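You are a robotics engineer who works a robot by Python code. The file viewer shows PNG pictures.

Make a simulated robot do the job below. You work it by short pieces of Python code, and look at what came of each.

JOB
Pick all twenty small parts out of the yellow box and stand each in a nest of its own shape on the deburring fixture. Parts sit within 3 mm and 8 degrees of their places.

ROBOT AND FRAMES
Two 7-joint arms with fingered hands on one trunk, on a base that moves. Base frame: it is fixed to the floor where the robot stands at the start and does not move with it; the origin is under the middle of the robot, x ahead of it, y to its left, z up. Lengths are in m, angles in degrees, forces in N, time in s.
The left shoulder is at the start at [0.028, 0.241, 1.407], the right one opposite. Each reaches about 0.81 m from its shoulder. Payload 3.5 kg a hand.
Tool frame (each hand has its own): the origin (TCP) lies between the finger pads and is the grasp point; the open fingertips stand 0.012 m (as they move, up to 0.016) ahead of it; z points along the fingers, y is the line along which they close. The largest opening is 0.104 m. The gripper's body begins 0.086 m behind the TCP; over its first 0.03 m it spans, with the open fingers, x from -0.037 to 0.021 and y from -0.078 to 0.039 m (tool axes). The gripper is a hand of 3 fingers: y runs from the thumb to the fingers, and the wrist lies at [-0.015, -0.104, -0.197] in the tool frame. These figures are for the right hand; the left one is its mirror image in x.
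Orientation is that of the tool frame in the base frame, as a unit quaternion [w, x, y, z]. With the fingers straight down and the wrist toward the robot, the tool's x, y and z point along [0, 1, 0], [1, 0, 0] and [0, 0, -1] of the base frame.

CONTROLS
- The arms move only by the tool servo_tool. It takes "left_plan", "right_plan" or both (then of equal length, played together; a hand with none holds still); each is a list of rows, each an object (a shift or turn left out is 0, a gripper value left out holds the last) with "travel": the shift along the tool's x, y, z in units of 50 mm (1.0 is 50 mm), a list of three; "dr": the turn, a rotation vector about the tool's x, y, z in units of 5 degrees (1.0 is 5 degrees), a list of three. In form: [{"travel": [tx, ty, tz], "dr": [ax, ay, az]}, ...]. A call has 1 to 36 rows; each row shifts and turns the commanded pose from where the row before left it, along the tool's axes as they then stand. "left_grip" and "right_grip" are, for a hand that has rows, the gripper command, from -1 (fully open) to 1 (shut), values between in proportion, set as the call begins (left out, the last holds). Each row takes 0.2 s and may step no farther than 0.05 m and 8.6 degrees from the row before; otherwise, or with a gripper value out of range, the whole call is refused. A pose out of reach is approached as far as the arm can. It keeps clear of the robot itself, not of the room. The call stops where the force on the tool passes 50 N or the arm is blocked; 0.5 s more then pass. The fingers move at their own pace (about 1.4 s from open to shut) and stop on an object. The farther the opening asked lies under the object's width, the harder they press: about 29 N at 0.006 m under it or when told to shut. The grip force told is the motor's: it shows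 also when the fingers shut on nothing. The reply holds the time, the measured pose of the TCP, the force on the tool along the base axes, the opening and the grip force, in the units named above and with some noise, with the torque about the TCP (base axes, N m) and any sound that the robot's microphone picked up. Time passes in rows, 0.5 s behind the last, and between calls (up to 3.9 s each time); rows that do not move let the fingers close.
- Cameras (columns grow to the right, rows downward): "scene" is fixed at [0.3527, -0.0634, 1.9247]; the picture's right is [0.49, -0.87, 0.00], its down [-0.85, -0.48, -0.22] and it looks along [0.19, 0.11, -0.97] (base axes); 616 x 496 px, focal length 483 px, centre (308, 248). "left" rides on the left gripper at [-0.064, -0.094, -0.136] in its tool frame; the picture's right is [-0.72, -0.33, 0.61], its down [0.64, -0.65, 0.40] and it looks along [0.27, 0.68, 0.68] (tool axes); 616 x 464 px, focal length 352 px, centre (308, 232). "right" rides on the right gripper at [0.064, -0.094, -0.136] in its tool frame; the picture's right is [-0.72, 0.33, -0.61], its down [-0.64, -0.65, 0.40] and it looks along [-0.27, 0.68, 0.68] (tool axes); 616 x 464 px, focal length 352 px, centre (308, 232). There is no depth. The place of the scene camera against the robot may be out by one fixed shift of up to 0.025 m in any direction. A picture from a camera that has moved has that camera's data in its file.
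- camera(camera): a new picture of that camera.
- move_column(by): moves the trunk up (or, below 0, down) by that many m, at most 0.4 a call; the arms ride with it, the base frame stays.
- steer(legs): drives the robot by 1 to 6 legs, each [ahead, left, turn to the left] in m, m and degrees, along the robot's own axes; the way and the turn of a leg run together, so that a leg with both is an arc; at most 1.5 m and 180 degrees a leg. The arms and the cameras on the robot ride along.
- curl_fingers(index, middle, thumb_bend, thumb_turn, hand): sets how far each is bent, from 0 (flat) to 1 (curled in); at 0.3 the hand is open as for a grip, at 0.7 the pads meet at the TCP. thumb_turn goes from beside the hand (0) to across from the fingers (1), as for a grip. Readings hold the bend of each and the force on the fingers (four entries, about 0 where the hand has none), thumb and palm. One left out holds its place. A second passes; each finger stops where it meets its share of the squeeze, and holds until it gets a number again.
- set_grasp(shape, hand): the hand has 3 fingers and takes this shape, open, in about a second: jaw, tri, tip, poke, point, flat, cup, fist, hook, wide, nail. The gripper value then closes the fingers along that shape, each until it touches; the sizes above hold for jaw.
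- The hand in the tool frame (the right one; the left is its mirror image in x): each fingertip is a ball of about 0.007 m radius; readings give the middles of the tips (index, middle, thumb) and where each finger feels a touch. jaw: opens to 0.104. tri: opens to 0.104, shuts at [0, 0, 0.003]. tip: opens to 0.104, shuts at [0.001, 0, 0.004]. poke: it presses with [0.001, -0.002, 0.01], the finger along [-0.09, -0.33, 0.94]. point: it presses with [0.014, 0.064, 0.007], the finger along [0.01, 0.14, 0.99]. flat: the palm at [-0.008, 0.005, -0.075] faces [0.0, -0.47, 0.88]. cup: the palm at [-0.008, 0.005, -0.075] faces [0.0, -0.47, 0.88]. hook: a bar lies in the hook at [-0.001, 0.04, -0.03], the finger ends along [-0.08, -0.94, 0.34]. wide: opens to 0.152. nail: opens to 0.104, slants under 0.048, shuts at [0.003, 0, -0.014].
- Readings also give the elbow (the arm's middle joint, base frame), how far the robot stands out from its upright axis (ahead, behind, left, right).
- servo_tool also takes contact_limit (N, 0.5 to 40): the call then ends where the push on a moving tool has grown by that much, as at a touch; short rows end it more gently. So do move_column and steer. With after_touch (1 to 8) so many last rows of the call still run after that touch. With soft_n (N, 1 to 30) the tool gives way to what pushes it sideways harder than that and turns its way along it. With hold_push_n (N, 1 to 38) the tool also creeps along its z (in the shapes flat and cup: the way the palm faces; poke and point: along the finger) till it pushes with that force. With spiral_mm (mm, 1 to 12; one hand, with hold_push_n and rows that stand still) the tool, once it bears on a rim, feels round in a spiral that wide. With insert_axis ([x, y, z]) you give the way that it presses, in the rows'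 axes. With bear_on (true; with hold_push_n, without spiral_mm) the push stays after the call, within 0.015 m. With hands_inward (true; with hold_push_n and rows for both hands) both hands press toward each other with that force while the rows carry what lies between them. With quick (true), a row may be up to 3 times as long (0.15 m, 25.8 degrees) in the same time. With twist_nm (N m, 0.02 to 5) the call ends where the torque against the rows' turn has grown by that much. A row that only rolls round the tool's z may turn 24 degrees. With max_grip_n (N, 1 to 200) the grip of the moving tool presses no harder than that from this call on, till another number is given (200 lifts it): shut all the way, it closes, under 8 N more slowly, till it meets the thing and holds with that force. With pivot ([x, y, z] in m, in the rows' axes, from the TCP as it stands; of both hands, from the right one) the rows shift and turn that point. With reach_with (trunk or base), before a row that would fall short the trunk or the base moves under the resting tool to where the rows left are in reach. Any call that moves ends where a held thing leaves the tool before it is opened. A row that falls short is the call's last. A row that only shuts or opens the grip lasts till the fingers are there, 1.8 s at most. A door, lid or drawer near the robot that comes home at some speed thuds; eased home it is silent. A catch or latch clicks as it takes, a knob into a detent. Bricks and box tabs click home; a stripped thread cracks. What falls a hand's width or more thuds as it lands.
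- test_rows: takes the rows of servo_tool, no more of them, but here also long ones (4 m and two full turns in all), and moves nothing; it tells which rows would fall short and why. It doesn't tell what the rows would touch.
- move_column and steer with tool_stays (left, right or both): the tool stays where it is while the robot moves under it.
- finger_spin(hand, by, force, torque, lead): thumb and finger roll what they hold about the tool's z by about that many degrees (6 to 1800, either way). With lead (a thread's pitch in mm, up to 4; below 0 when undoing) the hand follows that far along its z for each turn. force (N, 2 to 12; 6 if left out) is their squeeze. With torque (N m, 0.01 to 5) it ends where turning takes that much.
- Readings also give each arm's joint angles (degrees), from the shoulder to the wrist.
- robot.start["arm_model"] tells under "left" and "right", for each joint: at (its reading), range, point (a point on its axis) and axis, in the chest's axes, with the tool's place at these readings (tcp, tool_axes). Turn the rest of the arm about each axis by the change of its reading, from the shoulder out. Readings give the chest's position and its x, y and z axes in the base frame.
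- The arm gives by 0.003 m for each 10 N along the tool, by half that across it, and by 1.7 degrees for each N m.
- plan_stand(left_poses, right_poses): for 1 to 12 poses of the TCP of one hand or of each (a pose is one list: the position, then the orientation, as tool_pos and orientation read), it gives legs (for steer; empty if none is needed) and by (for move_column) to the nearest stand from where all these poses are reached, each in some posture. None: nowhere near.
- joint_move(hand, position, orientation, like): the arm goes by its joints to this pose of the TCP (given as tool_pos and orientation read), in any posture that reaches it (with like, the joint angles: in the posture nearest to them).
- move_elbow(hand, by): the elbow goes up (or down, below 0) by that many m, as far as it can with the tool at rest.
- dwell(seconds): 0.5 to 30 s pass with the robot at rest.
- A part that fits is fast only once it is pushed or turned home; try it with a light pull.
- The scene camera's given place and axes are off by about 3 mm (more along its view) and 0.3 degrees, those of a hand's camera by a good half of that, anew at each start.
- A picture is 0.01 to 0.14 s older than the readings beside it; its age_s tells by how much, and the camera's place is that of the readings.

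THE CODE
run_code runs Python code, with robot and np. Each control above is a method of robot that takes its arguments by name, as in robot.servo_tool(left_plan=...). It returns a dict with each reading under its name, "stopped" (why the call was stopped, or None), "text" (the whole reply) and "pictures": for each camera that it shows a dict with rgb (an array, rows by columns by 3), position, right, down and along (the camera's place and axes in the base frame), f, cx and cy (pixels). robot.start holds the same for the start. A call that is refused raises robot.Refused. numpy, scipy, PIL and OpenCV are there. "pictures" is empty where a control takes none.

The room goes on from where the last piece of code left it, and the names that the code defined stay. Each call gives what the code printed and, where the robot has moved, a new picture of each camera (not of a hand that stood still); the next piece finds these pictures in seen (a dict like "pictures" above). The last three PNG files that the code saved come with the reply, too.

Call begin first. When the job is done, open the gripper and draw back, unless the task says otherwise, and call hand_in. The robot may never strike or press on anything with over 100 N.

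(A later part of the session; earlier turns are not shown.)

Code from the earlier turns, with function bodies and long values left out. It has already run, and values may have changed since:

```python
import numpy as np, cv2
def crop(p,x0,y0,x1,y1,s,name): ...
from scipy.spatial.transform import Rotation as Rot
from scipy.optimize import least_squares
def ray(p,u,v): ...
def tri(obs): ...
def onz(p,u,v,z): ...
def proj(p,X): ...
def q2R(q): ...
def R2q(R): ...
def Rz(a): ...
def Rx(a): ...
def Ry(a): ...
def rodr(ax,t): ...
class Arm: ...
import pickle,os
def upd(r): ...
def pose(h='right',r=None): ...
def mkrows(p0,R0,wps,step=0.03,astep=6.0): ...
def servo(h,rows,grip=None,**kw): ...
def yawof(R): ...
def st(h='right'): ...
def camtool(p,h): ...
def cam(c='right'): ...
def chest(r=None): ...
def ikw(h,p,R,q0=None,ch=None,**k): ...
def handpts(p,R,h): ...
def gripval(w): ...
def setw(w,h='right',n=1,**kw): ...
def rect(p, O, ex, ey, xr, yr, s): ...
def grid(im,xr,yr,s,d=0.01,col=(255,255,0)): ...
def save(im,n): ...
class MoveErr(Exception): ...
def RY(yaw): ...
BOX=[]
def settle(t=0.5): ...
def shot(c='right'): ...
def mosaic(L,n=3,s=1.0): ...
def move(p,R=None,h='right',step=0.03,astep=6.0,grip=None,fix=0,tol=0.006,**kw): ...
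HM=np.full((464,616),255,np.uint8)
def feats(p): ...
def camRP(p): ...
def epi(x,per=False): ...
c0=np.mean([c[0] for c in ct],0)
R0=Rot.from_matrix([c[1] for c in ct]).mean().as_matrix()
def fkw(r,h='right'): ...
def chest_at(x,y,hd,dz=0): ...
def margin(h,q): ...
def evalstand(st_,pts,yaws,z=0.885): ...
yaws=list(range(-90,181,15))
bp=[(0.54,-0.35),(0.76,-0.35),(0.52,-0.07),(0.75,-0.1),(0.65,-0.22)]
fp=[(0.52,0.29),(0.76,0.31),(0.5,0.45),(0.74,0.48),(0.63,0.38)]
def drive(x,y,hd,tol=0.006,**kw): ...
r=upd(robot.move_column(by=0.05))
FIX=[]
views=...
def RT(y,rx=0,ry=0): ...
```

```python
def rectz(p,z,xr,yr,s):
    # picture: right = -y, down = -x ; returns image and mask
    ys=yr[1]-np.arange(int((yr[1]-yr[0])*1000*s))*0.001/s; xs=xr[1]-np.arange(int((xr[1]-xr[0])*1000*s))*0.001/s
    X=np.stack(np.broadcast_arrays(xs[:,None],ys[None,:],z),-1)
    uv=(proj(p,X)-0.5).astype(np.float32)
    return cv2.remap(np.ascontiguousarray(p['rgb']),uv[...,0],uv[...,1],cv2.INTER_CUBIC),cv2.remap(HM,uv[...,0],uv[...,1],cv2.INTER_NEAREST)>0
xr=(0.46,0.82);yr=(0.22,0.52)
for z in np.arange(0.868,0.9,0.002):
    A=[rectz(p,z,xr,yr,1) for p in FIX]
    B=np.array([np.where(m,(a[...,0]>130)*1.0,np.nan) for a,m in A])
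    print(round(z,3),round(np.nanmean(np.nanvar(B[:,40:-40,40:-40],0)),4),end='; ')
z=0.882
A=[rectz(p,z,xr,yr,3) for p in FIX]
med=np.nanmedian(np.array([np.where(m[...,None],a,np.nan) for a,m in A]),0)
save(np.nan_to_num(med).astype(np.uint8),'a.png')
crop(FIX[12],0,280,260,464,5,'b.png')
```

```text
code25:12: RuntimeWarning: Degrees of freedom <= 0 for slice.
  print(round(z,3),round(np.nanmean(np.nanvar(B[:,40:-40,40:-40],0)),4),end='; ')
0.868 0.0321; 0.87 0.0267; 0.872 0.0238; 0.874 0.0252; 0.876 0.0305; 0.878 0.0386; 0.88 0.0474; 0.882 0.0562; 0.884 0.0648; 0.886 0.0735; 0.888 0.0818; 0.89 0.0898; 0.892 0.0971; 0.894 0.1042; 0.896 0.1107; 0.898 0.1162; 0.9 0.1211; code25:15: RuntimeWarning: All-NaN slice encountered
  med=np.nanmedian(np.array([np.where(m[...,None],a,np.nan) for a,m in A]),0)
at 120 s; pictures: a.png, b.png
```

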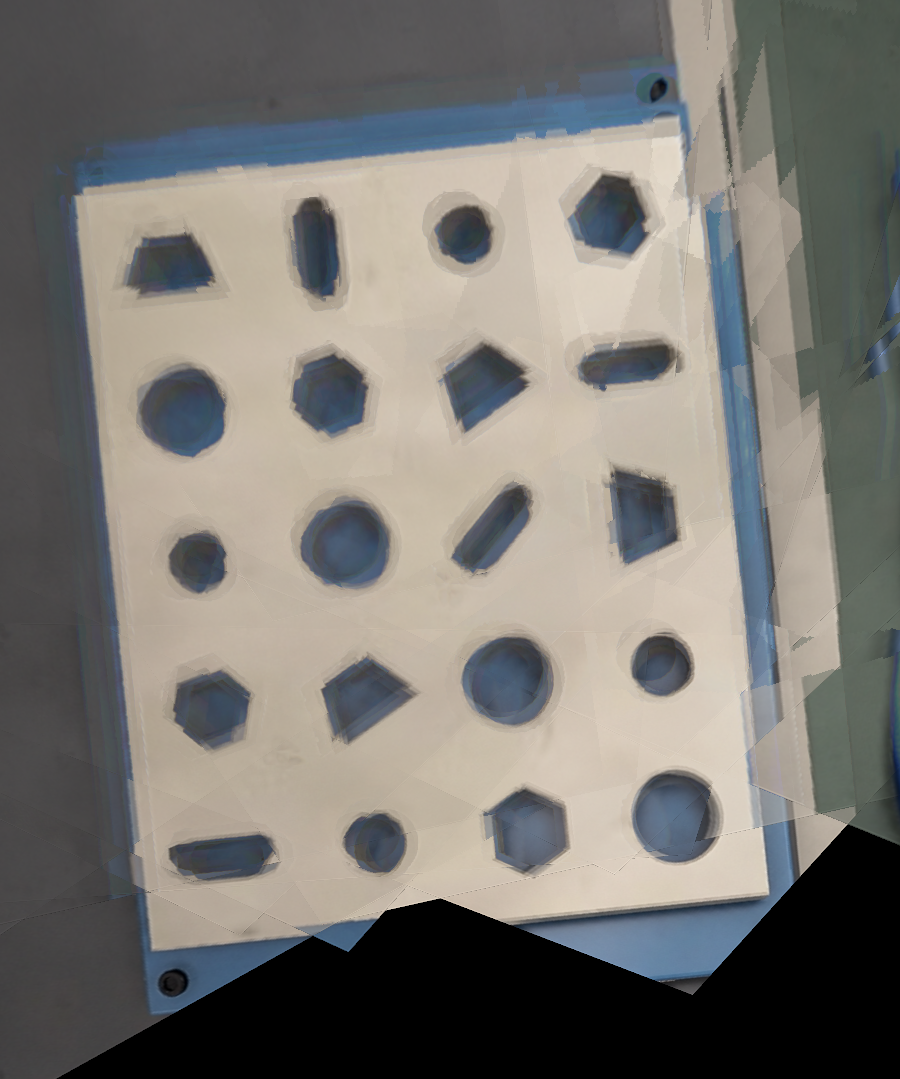

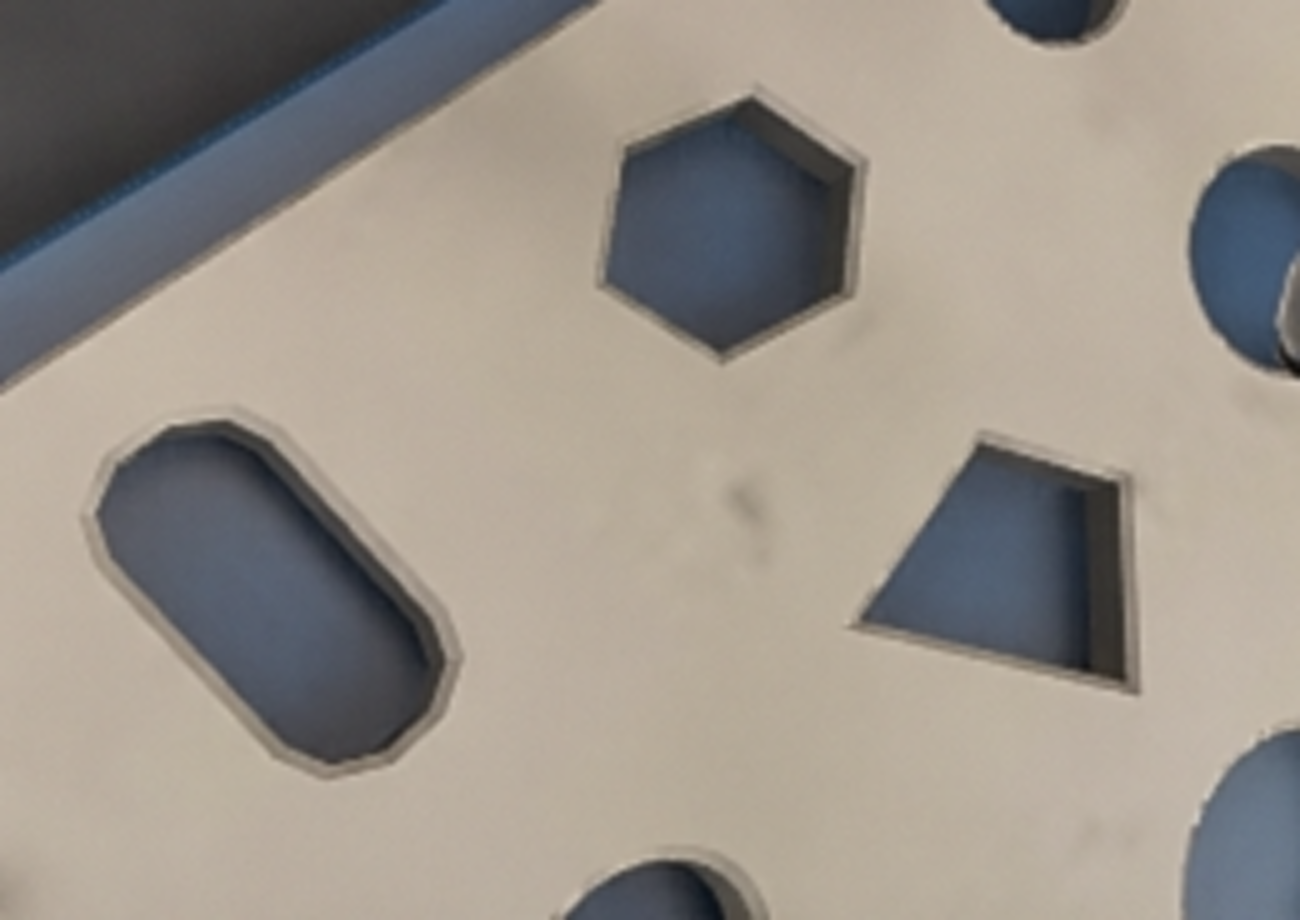

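```python
from scipy.ndimage import map_coordinates, gaussian_filter
import warnings;warnings.filterwarnings('ignore')
kinds=[['wedge','key','pin','hex'],['bush','hex','wedge','key'],['pin','bush','key','wedge'],['hex','wedge','bush','pin'],['key','pin','hex','bush']]
angs=[[6,6,0,6],[0,6,36,96],[0,0,-39,-84],[6,36,0,0],[96,0,6,0]]
A=[rectz(p,0.872,xr,yr,3) for p in FIX]
med=np.nan_to_num(np.nanmedian(np.array([np.where(m[...,None],a,np.nan) for a,m in A]),0)).astype(np.uint8)
save(med,'a.png')
nl,lab,stats,cen=cv2.connectedComponentsWithStats(((med[...,0]<130)&(med[...,2]>20)).astype(np.uint8))
C=np.array([[0.82-c[1]/3000,0.52-c[0]/3000] for c,s in zip(cen,stats) if 1500<s[4]<9000]);print(len(C))
loc=C@Rz(6.3)[:2,:2];o=np.argsort(-loc[:,0]);NEST=[]
for i in range(5):
    row=o[4*i:4*i+4];row=row[np.argsort(-loc[row,1])]
    for j in range(4):NEST.append(dict(id=(i,j),kind=kinds[i][j],xy=C[row[j]],ang=float(angs[i][j])))
for n_ in NEST:print(n_)
```

```text
20
{'id': (0, 0), 'kind': 'wedge', 'xy': array([0.7382, 0.4683]), 'ang': 6.0}
{'id': (0, 1), 'kind': 'key', 'xy': array([0.7444, 0.4172]), 'ang': 6.0}
{'id': (0, 2), 'kind': 'pin', 'xy': array([0.7497, 0.3659]), 'ang': 0.0}
{'id': (0, 3), 'kind': 'hex', 'xy': array([0.7549, 0.3138]), 'ang': 6.0}
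{'id': (1, 0), 'kind': 'bush', 'xy': array([0.688 , 0.4637]), 'ang': 0.0}
{'id': (1, 1), 'kind': 'hex', 'xy': array([0.6932, 0.412 ]), 'ang': 6.0}
{'id': (1, 2), 'kind': 'wedge', 'xy': array([0.6976, 0.3603]), 'ang': 36.0}
{'id': (1, 3), 'kind': 'key', 'xy': array([0.7036, 0.3094]), 'ang': 96.0}
{'id': (2, 0), 'kind': 'pin', 'xy': array([0.6366, 0.459 ]), 'ang': 0.0}
{'id': (2, 1), 'kind': 'bush', 'xy': array([0.6418, 0.407 ]), 'ang': 0.0}
{'id': (2, 2), 'kind': 'key', 'xy': array([0.647 , 0.3557]), 'ang': -39.0}
{'id': (2, 3), 'kind': 'wedge', 'xy': array([0.6524, 0.3054]), 'ang': -84.0}
{'id': (3, 0), 'kind': 'hex', 'xy': array([0.5853, 0.4539]), 'ang': 6.0}
{'id': (3, 1), 'kind': 'wedge', 'xy': array([0.5898, 0.4015]), 'ang': 36.0}
{'id': (3, 2), 'kind': 'bush', 'xy': array([0.5957, 0.3505]), 'ang': 0.0}
{'id': (3, 3), 'kind': 'pin', 'xy': array([0.601 , 0.2987]), 'ang': 0.0}
{'id': (4, 0), 'kind': 'key', 'xy': array([0.5341, 0.4486]), 'ang': 96.0}
{'id': (4, 1), 'kind': 'pin', 'xy': array([0.5395, 0.3969]), 'ang': 0.0}
{'id': (4, 2), 'kind': 'hex', 'xy': array([0.5446, 0.345 ]), 'ang': 6.0}
{'id': (4, 3), 'kind': 'bush', 'xy': array([0.55  , 0.2935]), 'ang': 0.0}
at 120 s; pictures: a.png
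```

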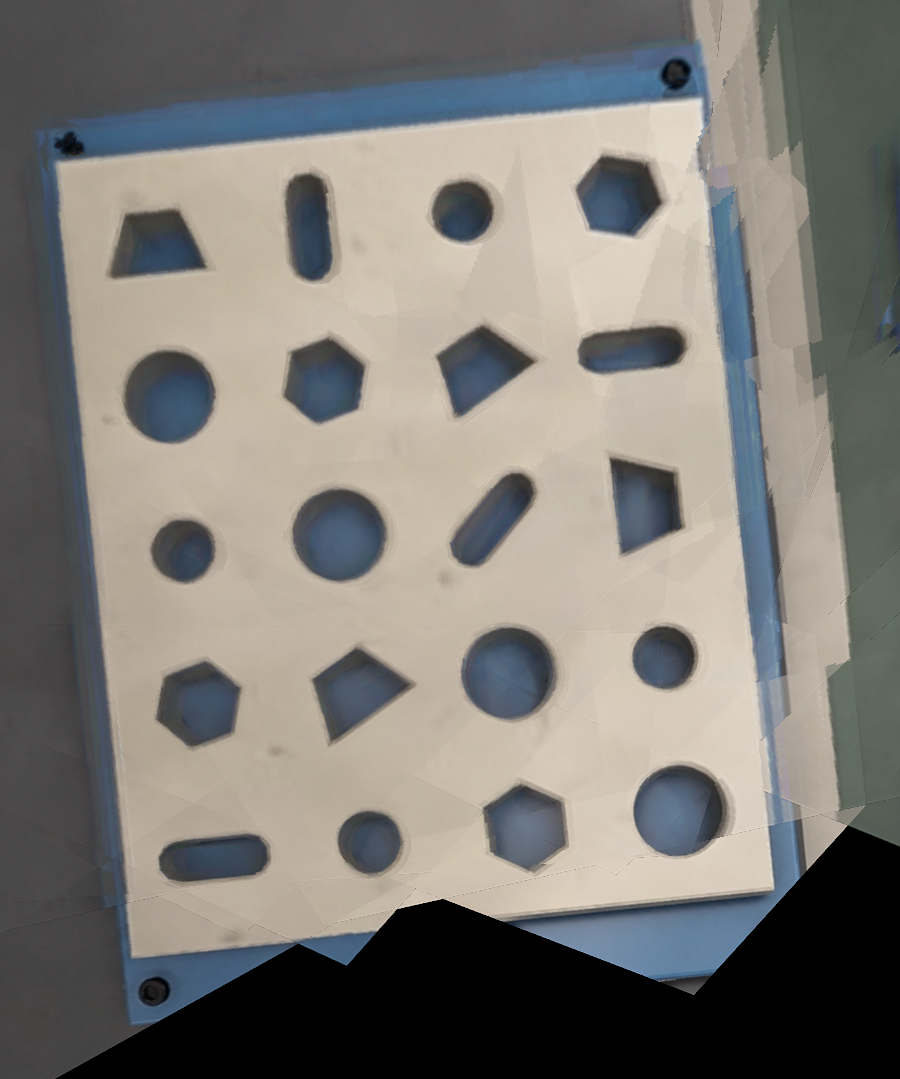

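```python
for n_ in NEST:
    if n_['id']==(0,3):n_['ang']=21.
    if n_['id'] in((1,1),(3,0)):n_['ang']=-9.
def poly(kind,d):
    # outline vertices (m), counter-clockwise; d in mm
    if kind in('pin','bush'):
        t=np.radians(np.arange(36)*10.);v=d[0]/2*np.c_[np.cos(t),np.sin(t)]
    elif kind=='hex':
        t=np.radians(np.arange(6)*60.);v=d[0]/np.sqrt(3)*np.c_[np.cos(t),np.sin(t)]
    elif kind=='key':
        t=np.radians(np.linspace(-90,90,7));r=d[1]/2;a=d[0]/2-r;v=np.c_[a+r*np.cos(t),r*np.sin(t)];v=np.vstack([v,-v])
    elif kind=='wedge':
        v=np.array([[-d[0]/2,-d[1]/2],[d[0]/2,-d[2]/2],[d[0]/2,d[2]/2],[-d[0]/2,d[1]/2]])
    return v*1e-3
NS={'pin':[1]*36,'bush':[1]*36,'hex':[5]*6,'key':([1]*6+[8])*2,'wedge':[7,5,7,9]}
def samples(kind,d):
    v=poly(kind,d);P=[];T=[]
    for i,n in enumerate(NS[kind]):
        a=v[i];b=v[(i+1)%len(v)]
        for t in ((np.arange(n)+1)/(n+1)):P.append(a+(b-a)*t);T.append((b-a)/np.linalg.norm(b-a))
    return np.array(P),np.array(T)
ND={'pin':[20.5],'bush':[30.5],'hex':[26.],'key':[36.,14.5],'wedge':[22.,33.,19.]}
INTR=np.array([351.8,307.5,231.5,0.])
def pj(Xc,K=None):
    K=INTR if K is None else K
    n=Xc[...,:2]/Xc[...,2:3];n=n*(1+K[3]*(n**2).sum(-1,keepdims=True))
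    return n*K[0]+K[1:3]
def nestpts(nests,ND,z):
    P=[];T=[];I=[];sm={k:samples(k,ND[k]) for k in ND}
    for i,n in enumerate(nests):
        p,t=sm[n['kind']];a=np.radians(n['ang']);R=np.array([[np.cos(a),-np.sin(a)],[np.sin(a),np.cos(a)]])
        P.append(p@R.T+n['xy']);T.append(t@R.T);I+= [i]*len(p)
    P=np.vstack(P);T=np.vstack(T)
    return np.c_[P,np.full(len(P),z)],np.c_[T,np.zeros(len(P))],np.array(I)
def findedges(g,mask,c,Rw,P,T,rad,K=None,thr=8):
    Xc=(P-c)@Rw;uv=pj(Xc,K);uv2=pj((P+1e-4*T-c)@Rw,K);uv3=pj((P+1e-4*np.cross(T,[0,0,1])-c)@Rw,K)
    t=uv2-uv;t/=np.linalg.norm(t,axis=1)[:,None];nr=np.c_[t[:,1],-t[:,0]];nr*=np.sign(((uv3-uv)*nr).sum(1))[:,None]
    ok=(Xc[:,2]>0.03)&(uv[:,0]>rad+2)&(uv[:,0]<613-rad)&(uv[:,1]>rad+2)&(uv[:,1]<461-rad)
    ii=np.where(ok)[0];ii=ii[mask[uv[ii,1].astype(int),uv[ii,0].astype(int)]>0]
    s=np.arange(-rad,rad+0.01,0.25)
    Q=uv[ii,None]+s[None,:,None]*nr[ii,None]
    pr=map_coordinates(g,[Q[...,1],Q[...,0]],order=3,prefilter=False)
    d=np.gradient(pr,0.25,axis=1);k=d[:,1:-1].argmax(1)+1;ar=np.arange(len(ii))
    a,b,cc=d[ar,k-1],d[ar,k],d[ar,k+1];off=s[k]+0.25*np.clip(0.5*(a-cc)/np.minimum(a-2*b+cc,-1e-6),-1,1)
    good=(b>thr)&(k>1)&(k<len(s)-2)
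    return ii[good],(uv[ii]+off[:,None]*nr[ii])[good],nr[ii][good]
G=[gaussian_filter(p['rgb'][...,0].astype(float),0.5) for p in FIX]
CPf=[camRP(p) for p in FIX];nv=len(FIX);ZN=0.872
dk=[(k,i) for k in ND for i in range(len(ND[k]))]
def unpack(x):
    dv=x[:6*nv].reshape(-1,6);dn=x[6*nv:6*nv+60].reshape(-1,3);dd=x[6*nv+60:6*nv+60+len(dk)];ki=x[-4:]
    cams=[(c+dv[i,:3]*1e-3,Rot.from_rotvec(dv[i,3:]*1e-3).as_matrix()@R) for i,(c,R) in enumerate(CPf)]
    ns=[dict(n,xy=n['xy']+dn[i,:2]*1e-3,ang=n['ang']+dn[i,2]) for i,n in enumerate(NEST)]
    D={k:list(v) for k,v in ND.items()}
    for (k,i),v in zip(dk,dd):D[k][i]+=v
    return cams,ns,D,INTR+ki*[1,1,1,1e-3]
x=np.zeros(6*nv+60+len(dk)+4)
for it,rad in enumerate((7,4,2.5)):
    cams,ns,D,K=unpack(x);P,T,I=nestpts(ns,D,ZN)
    E=[findedges(g,HM,c,R,P,T,rad,K) for g,(c,R) in zip(G,cams)]
    def fun(x,pri=True):
        cams,ns,D,K=unpack(x);P,T,I=nestpts(ns,D,ZN)
        e=np.concatenate([((pj((P[ii]-c)@R,K)-q)*nr).sum(1) for (ii,q,nr),(c,R) in zip(E,cams)])
        return np.r_[e,x[:6*nv]*np.tile([.1]*3+[.03]*3,nv),x[6*nv:]*0.01] if pri else e
    s=least_squares(fun,x,loss='soft_l1',f_scale=0.3,max_nfev=12);x=s.x
    print(it,len(fun(x,False)),np.median(np.abs(fun(x,False))),unpack(x)[3])
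cams,ns,D,K=unpack(x);print(D);print(x[:6*nv].reshape(-1,6))
for n_ in ns:print(n_)
```

```text
0 5233 0.13013173386876178 [349.1869 307.4895 231.9235  -0.0035]
1 5309 0.11943926981201769 [349.4474 307.4643 231.8119  -0.0033]
2 5319 0.11609108281544088 [349.7309 307.5959 231.7265  -0.0031]
{'pin': [np.float64(21.046339886832673)], 'bush': [np.float64(31.051928658870164)], 'hex': [np.float64(25.650153656265452)], 'key': [np.float64(37.07499751152385), np.float64(14.093481182648803)], 'wedge': [np.float64(21.084197574784753), np.float64(33.527715055587535), np.float64(18.697096693268463)]}
[[ 0.5527  0.2679 -0.0614 -1.7819 -0.9039 -1.1601]
 [-0.0914  1.0591 -0.3037 -2.7577 -3.2779 -1.4265]
 [ 0.1399 -0.2521 -0.4445 -3.6252 -1.0999 -1.8311]
 [ 0.0508  0.4235  0.9755 -1.3592  0.7678 -0.7979]
 [ 1.2197 -1.2689  0.7469 -2.0945  1.3362  0.6963]
 [-0.7879 -0.1291 -0.5105 -3.0786 -1.0735 -0.3554]
 [-0.0931 -0.6165 -0.1595 -1.4195 -2.3573  0.594 ]
 [-1.3082  0.7405  0.0082 -5.0276 -4.5807  0.1639]
 [-0.1237  0.3632 -0.4098  0.036  -0.9436  0.7267]
 [-0.2051  0.4006  0.3039  2.9415 -2.4207  0.4438]
 [ 0.8394  1.1319 -0.0479 -1.3533  0.4424  0.2519]
 [-0.2502 -0.6274  0.2585 -2.5982  0.1754 -0.2953]
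 [ 0.0904 -1.6172  0.7088  0.197   1.8407  1.2094]]
{'id': (0, 0), 'kind': 'wedge', 'xy': array([0.7394, 0.4692]), 'ang': np.float64(6.05127954019929)}
{'id': (0, 1), 'kind': 'key', 'xy': array([0.7447, 0.4176]), 'ang': np.float64(5.814948183845997)}
{'id': (0, 2), 'kind': 'pin', 'xy': array([0.7501, 0.366 ]), 'ang': np.float64(-4.278844236986137)}
{'id': (0, 3), 'kind': 'hex', 'xy': array([0.7554, 0.3143]), 'ang': np.float64(20.780425220189617)}
{'id': (1, 0), 'kind': 'bush', 'xy': array([0.6877, 0.4638]), 'ang': np.float64(-1.207074663750425)}
{'id': (1, 1), 'kind': 'hex', 'xy': array([0.6931, 0.4122]), 'ang': np.float64(-8.955076787692743)}
{'id': (1, 2), 'kind': 'wedge', 'xy': array([0.6984, 0.3607]), 'ang': np.float64(36.043632619249976)}
{'id': (1, 3), 'kind': 'key', 'xy': array([0.7037, 0.3091]), 'ang': np.float64(95.72134762518247)}
{'id': (2, 0), 'kind': 'pin', 'xy': array([0.6362, 0.4584]), 'ang': np.float64(-2.3354966977807043)}
{'id': (2, 1), 'kind': 'bush', 'xy': array([0.6415, 0.4069]), 'ang': np.float64(-0.42310368263130405)}
{'id': (2, 2), 'kind': 'key', 'xy': array([0.6468, 0.3554]), 'ang': np.float64(-39.24729514825966)}
{'id': (2, 3), 'kind': 'wedge', 'xy': array([0.6521, 0.3038]), 'ang': np.float64(-84.18430986810347)}
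{'id': (3, 0), 'kind': 'hex', 'xy': array([0.5847, 0.4531]), 'ang': np.float64(-8.991702914205154)}
{'id': (3, 1), 'kind': 'wedge', 'xy': array([0.59  , 0.4016]), 'ang': np.float64(35.835720910009535)}
{'id': (3, 2), 'kind': 'bush', 'xy': array([0.5953, 0.3501]), 'ang': np.float64(-3.0356830788690026)}
{'id': (3, 3), 'kind': 'pin', 'xy': array([0.6006, 0.2987]), 'ang': np.float64(-1.1429059752836783)}
{'id': (4, 0), 'kind': 'key', 'xy': array([0.5332, 0.4478]), 'ang': np.float64(95.93971502868462)}
{'id': (4, 1), 'kind': 'pin', 'xy': array([0.5385, 0.3963]), 'ang': np.float64(-0.3488778516585432)}
{'id': (4, 2), 'kind': 'hex', 'xy': array([0.5438, 0.3448]), 'ang': np.float64(5.871734984604151)}
{'id': (4, 3), 'kind': 'bush', 'xy': array([0.5491, 0.2935]), 'ang': np.float64(-0.9031174103322945)}
at 120 s; pictures: none, as the robot has not moved
```

```python
FN=[]
for n_ in ns:
    i,j=n_['id'];a=0. if n_['kind'] in('pin','bush') else round((n_['ang']-5.9)/15)*15.
    FN.append(dict(id=n_['id'],kind=n_['kind'],xy=np.array([(2-i)*0.052,(1.5-j)*0.052]),ang=a))
ND={k:[float(a)*52/51.85 for a in v] for k,v in D.items()};print(ND,[ (n['kind'],n['ang']) for n in FN])
FP,FT,FI=nestpts(FN,ND,0.)
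Fo=np.r_[np.mean([n['xy'] for n in ns],0),0.872];FR=Rz(5.9);print(Fo)
def fixpose(p,c,R,mask=None,rads=(7,4,2.5,2),skip=(),prior=(1.0,3.0),verbose=False):
    # camera pose in the fixture frame from the nest edges
    g=gaussian_filter(p['rgb'][...,0].astype(float),0.5);mask=HM if mask is None else mask
    use=~np.isin(FI,list(skip));P,T=FP[use],FT[use];x=np.zeros(6)
    up=lambda x:(c+x[:3]*1e-3,Rot.from_rotvec(x[3:]*1e-3).as_matrix()@R)
    for rad in rads:
        ii,q,nr=findedges(g,mask,*up(x),P,T,rad)
        def f(x):
            cc,RR=up(x);return np.r_[((pj((P[ii]-cc)@RR)-q)*nr).sum(1),x[:3]/prior[0]*0.2,x[3:]/prior[1]*0.2]
        x=least_squares(f,x,loss='cauchy' if rad<5 else 'soft_l1',f_scale=0.4).x
    e=f(x)[:-6]
    if verbose:print('fixpose n',len(e),'med %.2f'%np.median(np.abs(e)),np.round(x,2))
    return up(x)
TF=[fixpose(p,FR.T@(c-Fo),FR.T@R,prior=(10,30),verbose=True) for p,(c,R) in zip(FIX,cams)]
src={'cam':[camRP(p) for p in FIX],'tool':[(p['tp']+p['tR']@c0,p['tR']@R0) for p in FIX],'fk':[(lambda a:(a[0]+a[1]@c0,a[1]@R0))(fkw(p['r'])) for p in FIX]}
def avgp(L): return np.mean([a[0] for a in L],0),Rot.from_matrix([a[1] for a in L]).mean().as_matrix()
src['cam+tool']=[avgp(L) for L in zip(src['cam'],src['tool'])]
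src['all']=[avgp(L) for L in zip(src['cam'],src['tool'],src['fk'])]
HE={}
for k,v in src.items():
    def f(x,pri=True):
        o=Fo+x[:3]*1e-3;Rf=Rot.from_rotvec(x[3:6]*1e-3).as_matrix()@FR;out=[]
        for (c,R),(cf,Rcf) in zip(v,TF):
            c1=c+R@x[6:9]*1e-3;R1=R@Rot.from_rotvec(x[9:]*1e-3).as_matrix()
            out.append(np.r_[(o+Rf@cf-c1)*1e3/0.6,Rot.from_matrix(Rf@Rcf@R1.T).as_rotvec()*1e3/1.5])
        return np.r_[np.ravel(out),x[3:5]/0.3,x[6:9]/2,x[9:]/3] if pri else np.array(out)*([.6]*3+[1.5]*3)
    s=least_squares(f,np.zeros(12));HE[k]=s.x;print(k,np.round(s.x,2),'rms',np.round(np.sqrt((f(s.x,False)**2).mean(0)),2))
print(np.sqrt(np.diag(np.linalg.inv(s.jac.T@s.jac))))
```

```text
{'pin': [21.10722611601348], 'bush': [31.14176066077625], 'hex': [25.724358536659665], 'key': [37.182254013485824, 14.134253066494459], 'wedge': [21.145193324760022, 33.62470940965384, 18.751186654772614]} [('wedge', 0.0), ('key', 0.0), ('pin', 0.0), ('hex', 15.0), ('bush', 0.0), ('hex', -15.0), ('wedge', 30.0), ('key', 90.0), ('pin', 0.0), ('bush', 0.0), ('key', -45.0), ('wedge', -90.0), ('hex', -15.0), ('wedge', 30.0), ('bush', 0.0), ('pin', 0.0), ('key', 90.0), ('pin', 0.0), ('hex', 0.0), ('bush', 0.0)]
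[0.6442 0.3812 0.872 ]
fixpose n 499 med 0.11 [-0.96 -0.61  2.74  1.95  2.65  1.95]
fixpose n 386 med 0.09 [-0.63 -0.78  2.2   2.48  2.84  2.42]
fixpose n 363 med 0.10 [-0.45 -1.2   1.86  2.22  2.63  2.26]
fixpose n 475 med 0.11 [-1.03 -1.07  2.12  1.17  1.66  1.84]
fixpose n 346 med 0.11 [-0.88 -1.16  1.99  0.77  1.09  0.88]
fixpose n 320 med 0.10 [-0.31 -1.37  1.93  1.15  1.92  1.08]
fixpose n 462 med 0.13 [ 0.13 -0.19  3.01  0.35  3.86  0.48]
fixpose n 391 med 0.14 [ 0.36 -0.23  2.97  1.02  3.46  0.77]
fixpose n 304 med 0.10 [-0.52  0.8   1.91  0.73  1.52  0.68]
fixpose n 378 med 0.10 [ 0.38  1.61  1.9  -0.3   1.99  0.2 ]
fixpose n 528 med 0.11 [-1.18  0.65  2.05  1.01  0.5   1.35]
fixpose n 542 med 0.12 [-1.43 -0.82  2.18  1.75  1.19  2.29]
fixpose n 298 med 0.11 [-1.28  0.6   2.03 -0.11  1.08  0.19]
cam [-1.15  0.14 -1.66  0.2  -0.05 -3.82 -1.03  0.41 -1.95 -2.49 -0.14  1.83] rms [0.51 0.56 0.52 1.04 1.25 0.46]
tool [-1.49 -0.24 -0.31  0.03 -0.06 -2.58  0.9   0.54 -3.18 -1.   -1.35  1.47] rms [0.39 0.39 0.47 1.3  1.36 1.46]
fk [-1.79 -0.26 -2.84  0.02  0.05 -2.21  0.34  0.42 -2.28 -0.94 -1.51  1.57] rms [0.31 0.37 0.27 1.15 1.05 0.4 ]
cam+tool [-1.32 -0.05 -0.99  0.11 -0.05 -3.2  -0.07  0.48 -2.56 -1.75 -0.75  1.65] rms [0.32 0.35 0.28 1.01 1.15 0.81]
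all [-1.47 -0.12 -1.61  0.08 -0.02 -2.87  0.07  0.46 -2.47 -1.48 -1.    1.62] rms [0.26 0.32 0.24 1.01 1.   0.54]
[0.3019 0.3079 1.0245 0.2752 0.2766 1.5937 0.6257 0.517  0.7637 1.005  0.7535 1.1954]
at 120 s; pictures: none, as the robot has not moved
```

```python
xh=np.array([0.0,0.47,-2.5,-1.6,-0.9,1.63])
XC=c0+R0@xh[:3]*1e-3; XR=R0@Rot.from_rotvec(xh[3:]*1e-3).as_matrix()
def tooltrue(p):
    c,R=camRP(p);Rt=R@R0.T
    return avgp([(c-Rt@c0,Rt),(p['tp'],p['tR'])])
def campose(p):
    t,R=tooltrue(p);return t+R@XC,R@XR
def pw(X,cp): return pj((np.asarray(X)-cp[0])@cp[1])
def bpz(cp,u,v,z):
    d=cp[1]@np.array([(u-307.5)/351.8,(v-231.5)/351.8,1]);return cp[0]+d*(z-cp[0][2])/d[2]
def rectc(p,cp,z,xr,yr,s,mask=None):
    ys=yr[1]-np.arange(int((yr[1]-yr[0])*1000*s))*0.001/s; xs=xr[1]-np.arange(int((xr[1]-xr[0])*1000*s))*0.001/s
    X=np.stack(np.broadcast_arrays(xs[:,None],ys[None,:],z),-1)
    uv=pw(X,cp).astype(np.float32)
    return cv2.remap(np.ascontiguousarray(p['rgb']),uv[...,0],uv[...,1],cv2.INTER_CUBIC),cv2.remap(HM if mask is None else mask,uv[...,0],uv[...,1],cv2.INTER_NEAREST)>0
CB=[campose(p) for p in BOX]
xr=(0.48,0.81);yr=(-0.42,0.0)
def medrect(L,CP_,z,xr,yr,s):
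    A=[rectc(p,c,z,xr,yr,s) for p,c in zip(L,CP_)]
    return np.nan_to_num(np.nanmedian(np.array([np.where(m[...,None],a,np.nan) for a,m in A]),0)).astype(np.uint8)
save(medrect(BOX,CB,0.880,xr,yr,3),'a.png')
save(medrect(BOX,CB,0.905,xr,yr,2),'c.png')
crop(BOX[1],0,60,300,464,4,'b.png')
```

```text
at 120 s; pictures: a.png, c.png, b.png
```

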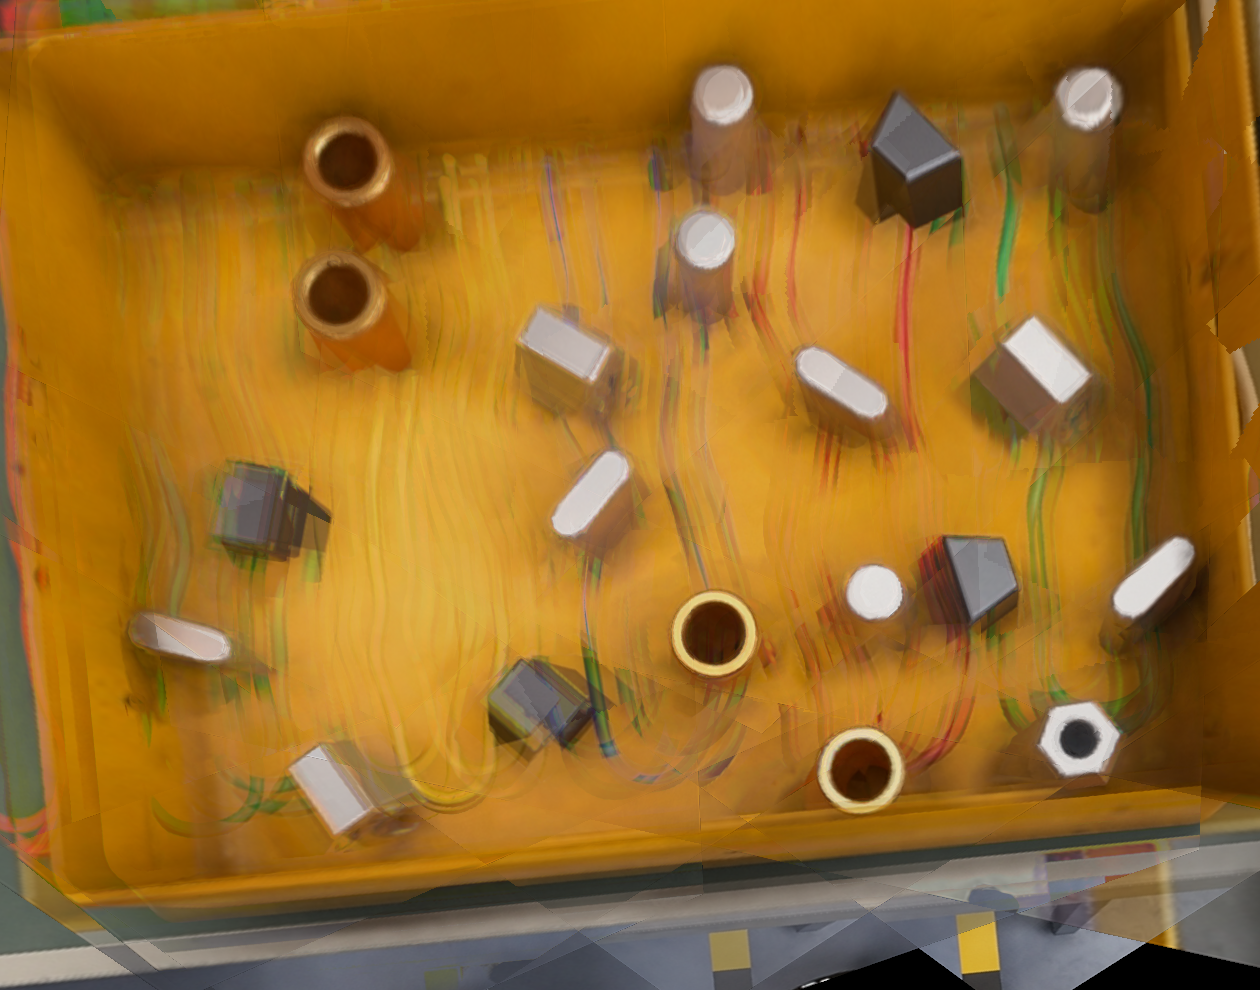

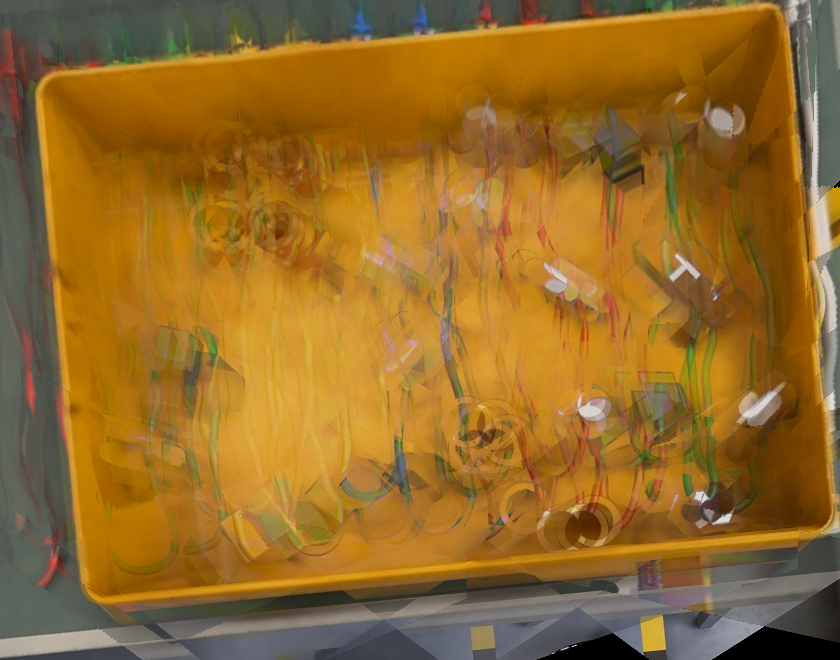

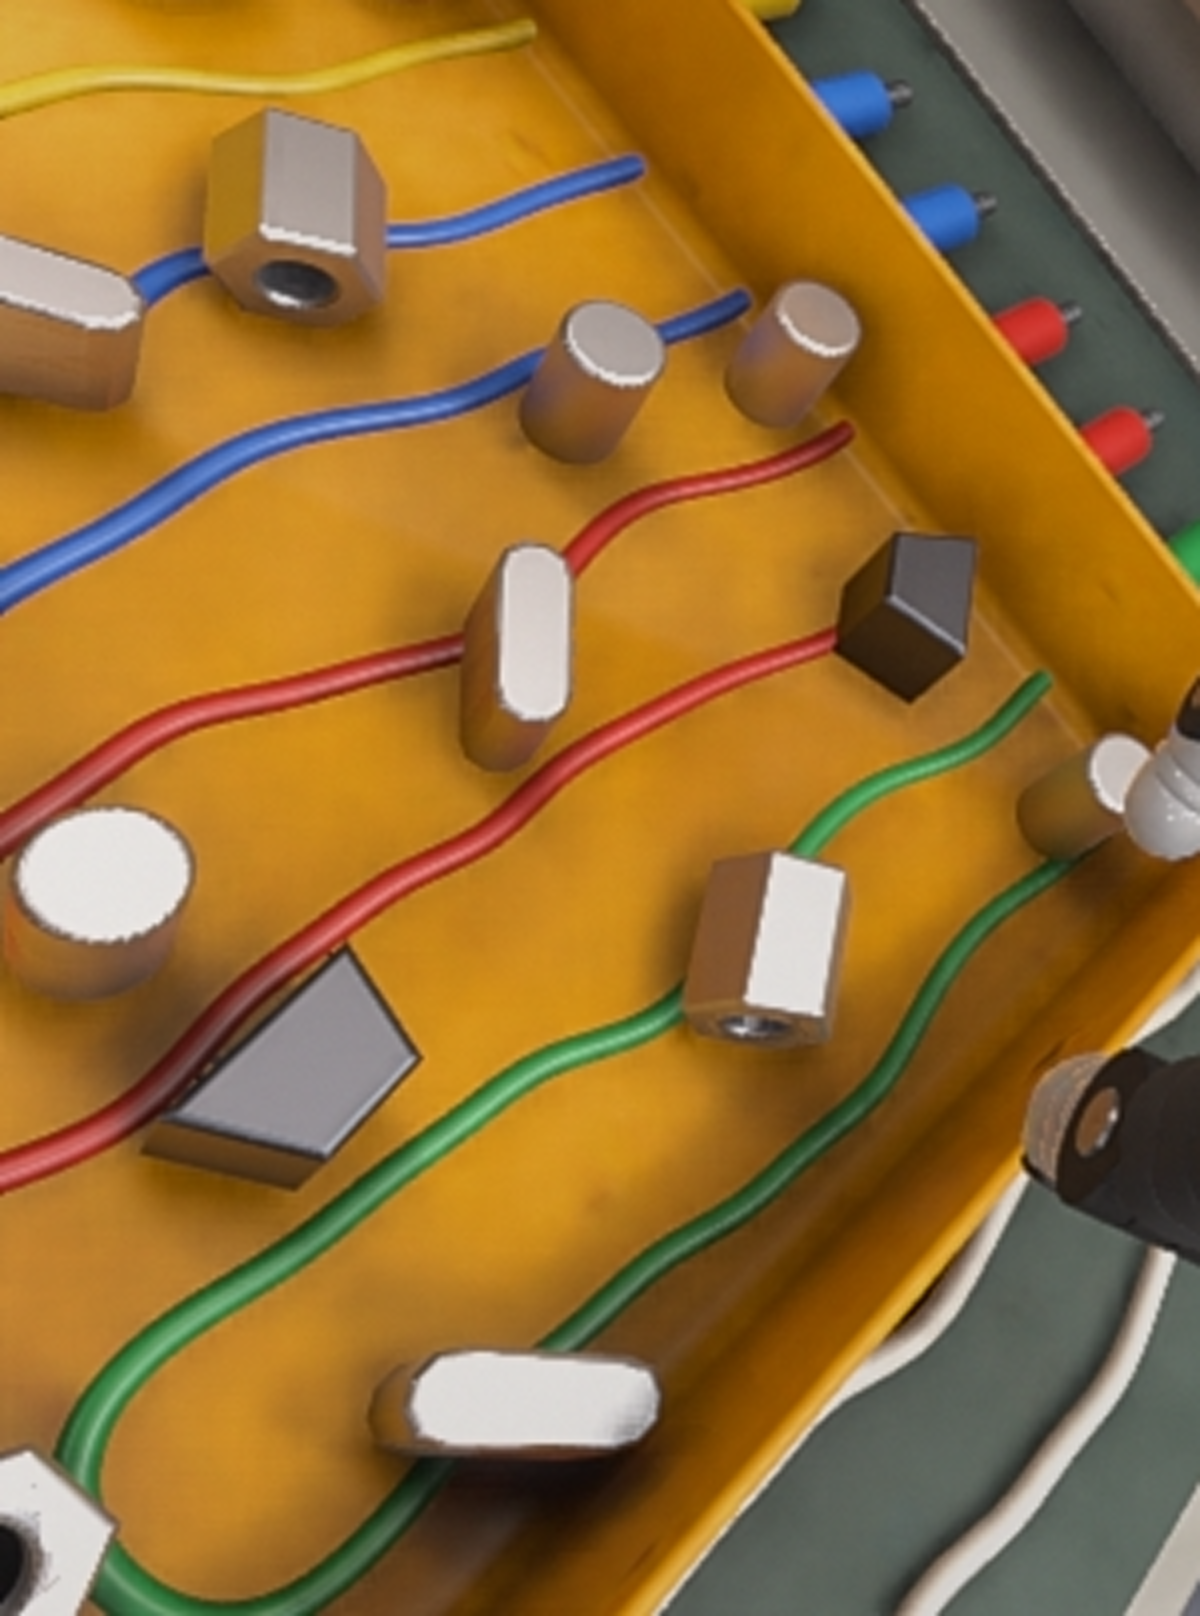

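```python
PD={'pin':[19.,26.],'bush':[29.,25.],'hex':[24.,28.],'key':[35.,12.,25.],'wedge':[19.,30.,17.,25.]}  # last = height
CH=0.0004
def inset(v,c):
    e=np.roll(v,-1,0)-v;e/=np.linalg.norm(e,axis=1)[:,None];n=np.c_[e[:,1],-e[:,0]];m=np.roll(n,1,0)
    return v-c*(n+m)/(1+(n*m).sum(1))[:,None],n
def prism(kind,d):
    """sample points, tangents, the two face normals, smooth flag; part frame, origin in the middle"""
    v=poly(kind,d[:-1]);h=d[-1]*1e-3/2;vi,n=inset(v,CH);P=[];T=[];N1=[];N2=[];Sm=[]
    for i,k in enumerate(NS[kind]):
        a=vi[i];b=vi[(i+1)%len(v)];t=(b-a)/np.linalg.norm(b-a)
        for s in (np.arange(k)+1)/(k+1):
            for sg in(1,-1):
                P.append([*(a+(b-a)*s),sg*(h-CH)]);T.append([*t,0]);N1.append([*n[i],0]);N2.append([0,0,sg]);Sm.append(0)
        sharp=kind in('hex','wedge')
        for s in np.linspace(-0.75,0.75,7):
            P.append([*(v[i]*(0.99 if sharp else 1)),s*h]);T.append([0,0,1]);N1.append([*n[i],0]);N2.append([*n[i-1],0]);Sm.append(0 if sharp else 1)
    return [np.array(a,float) for a in(P,T,N1,N2,Sm)]
def visible(m,cl):
    P,T,N1,N2,Sm=m;v=cl-P;v/=np.linalg.norm(v,axis=1)[:,None]
    a=(v*N1).sum(1);b=(v*N2).sum(1)
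    sil=a*b<0
    return np.where(Sm>0,sil,np.maximum(a,b)>0.12),sil
def prep(p):
    return [gaussian_filter(p['rgb'][...,k].astype(float),0.5) for k in range(3)]
def edges3(g3,mask,cp,P,T,rad,thr=5):
    c,Rw=cp;Xc=(P-c)@Rw;uv=pj(Xc);t=pj((P+1e-4*T-c)@Rw)-uv;t/=np.linalg.norm(t,axis=1)[:,None]+1e-12;nr=np.c_[t[:,1],-t[:,0]]
    ok=(Xc[:,2]>0.03)&(uv[:,0]>rad+2)&(uv[:,0]<613-rad)&(uv[:,1]>rad+2)&(uv[:,1]<461-rad)
    ii=np.where(ok)[0];ii=ii[mask[uv[ii,1].astype(int),uv[ii,0].astype(int)]>0]
    if len(ii)==0:return ii,np.zeros((0,2)),np.zeros((0,2))
    s=np.arange(-rad,rad+0.01,0.25);d=0
    for g in g3:
        pr=0
        for o in(-1,0,1):
            Q=uv[ii,None]+s[None,:,None]*nr[ii,None]+o*t[ii,None]
            pr=pr+map_coordinates(g,[Q[...,1],Q[...,0]],order=3,prefilter=False)/3
        d=d+np.gradient(pr,0.25,axis=1)**2
    d=np.sqrt(d);w=np.sqrt(d)*np.exp(-0.5*(s/(rad*0.9))**2)
    pk=(d[:,1:-1]>=d[:,:-2])&(d[:,1:-1]>=d[:,2:])
    k=(w[:,1:-1]*pk).argmax(1)+1;ar=np.arange(len(ii))
    a,b,cc=d[ar,k-1],d[ar,k],d[ar,k+1];off=s[k]+0.25*np.clip(0.5*(a-cc)/np.minimum(a-2*b+cc,-1e-6),-1,1)
    good=(b>thr)&pk[ar,k-1]
    return ii[good],(uv[ii]+off[:,None]*nr[ii])[good],nr[ii][good]
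def px2(u,v):return np.array([0.81-v/3000,-u/3000])
init=[('B1','bush',347,160,0),('B2','bush',340,295,0),('B3','bush',714,633,0),('B4','bush',861,770,0),
('P1','pin',722,95,0),('P2','pin',705,238,0),('P3','pin',1090,98,0),('P4','pin',874,592,0),
('K1','key',182,638,76),('K2','key',591,493,-38),('K3','key',842,383,54),('K4','key',1153,578,-45),
('W1','wedge',912,143,140),('W2','wedge',984,574,-72),('H1','hex',1078,738,34),
('H2','hex',564,346,57),('H3','hex',1047,357,43),('H4','hex',329,791,36),('W3','wedge',255,512,-8),('W4','wedge',535,705,-45)]
PARTS={nm:dict(kind=k,xy=px2(u,v),ang=float(a),lying=nm in('H2','H3','H4','W3','W4')) for nm,k,u,v,a in init}
ZF=0.854
def partpose(q,PD=None,zf=None):
    PD=PD or globals()['PD'];zf=ZF if zf is None else zf;d=PD[q['kind']]
    if not q['lying']:return np.r_[q['xy'],zf+d[-1]/2000],Rz(q['ang'])
    if q['kind']=='hex':return np.r_[q['xy'],zf+d[0]/2000],Rz(q['ang'])@np.array([[0,1,0],[0,0,1],[1,0,0.]]).T
    return np.r_[q['xy'],zf+d[0]/2000],Rz(q['ang'])@np.array([[0,0,1],[0,-1,0],[1,0,0.]]).T
def drawpart(im,cp,kind,o,R,s=1,off=(0,0),col=(0,255,0),D=None):
    m=prism(kind,(D or PD)[kind]);vis,sil=visible(m,R.T@(cp[0]-o))
    for u in pw(m[0][vis]@R.T+o,cp):
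        u=(u-off+0.5)*s-0.5
        if np.abs(u).max()<5000:cv2.circle(im,(int(round(u[0]*8)),int(round(u[1]*8))),8,col,-1,cv2.LINE_AA,3)
def overlay(p,cp,parts,s=2.5):
    im=cv2.resize(p['rgb'],None,fx=s,fy=s,interpolation=cv2.INTER_CUBIC)
    for nm,q in parts.items():drawpart(im,cp,q['kind'],*partpose(q),s=s)
    return im
save(overlay(BOX[3],CB[3],PARTS)[:,:950],'a.png');save(overlay(BOX[9],CB[9],PARTS)[:,:1100],'b.png')
```

```text
at 120 s; pictures: a.png, b.png
```

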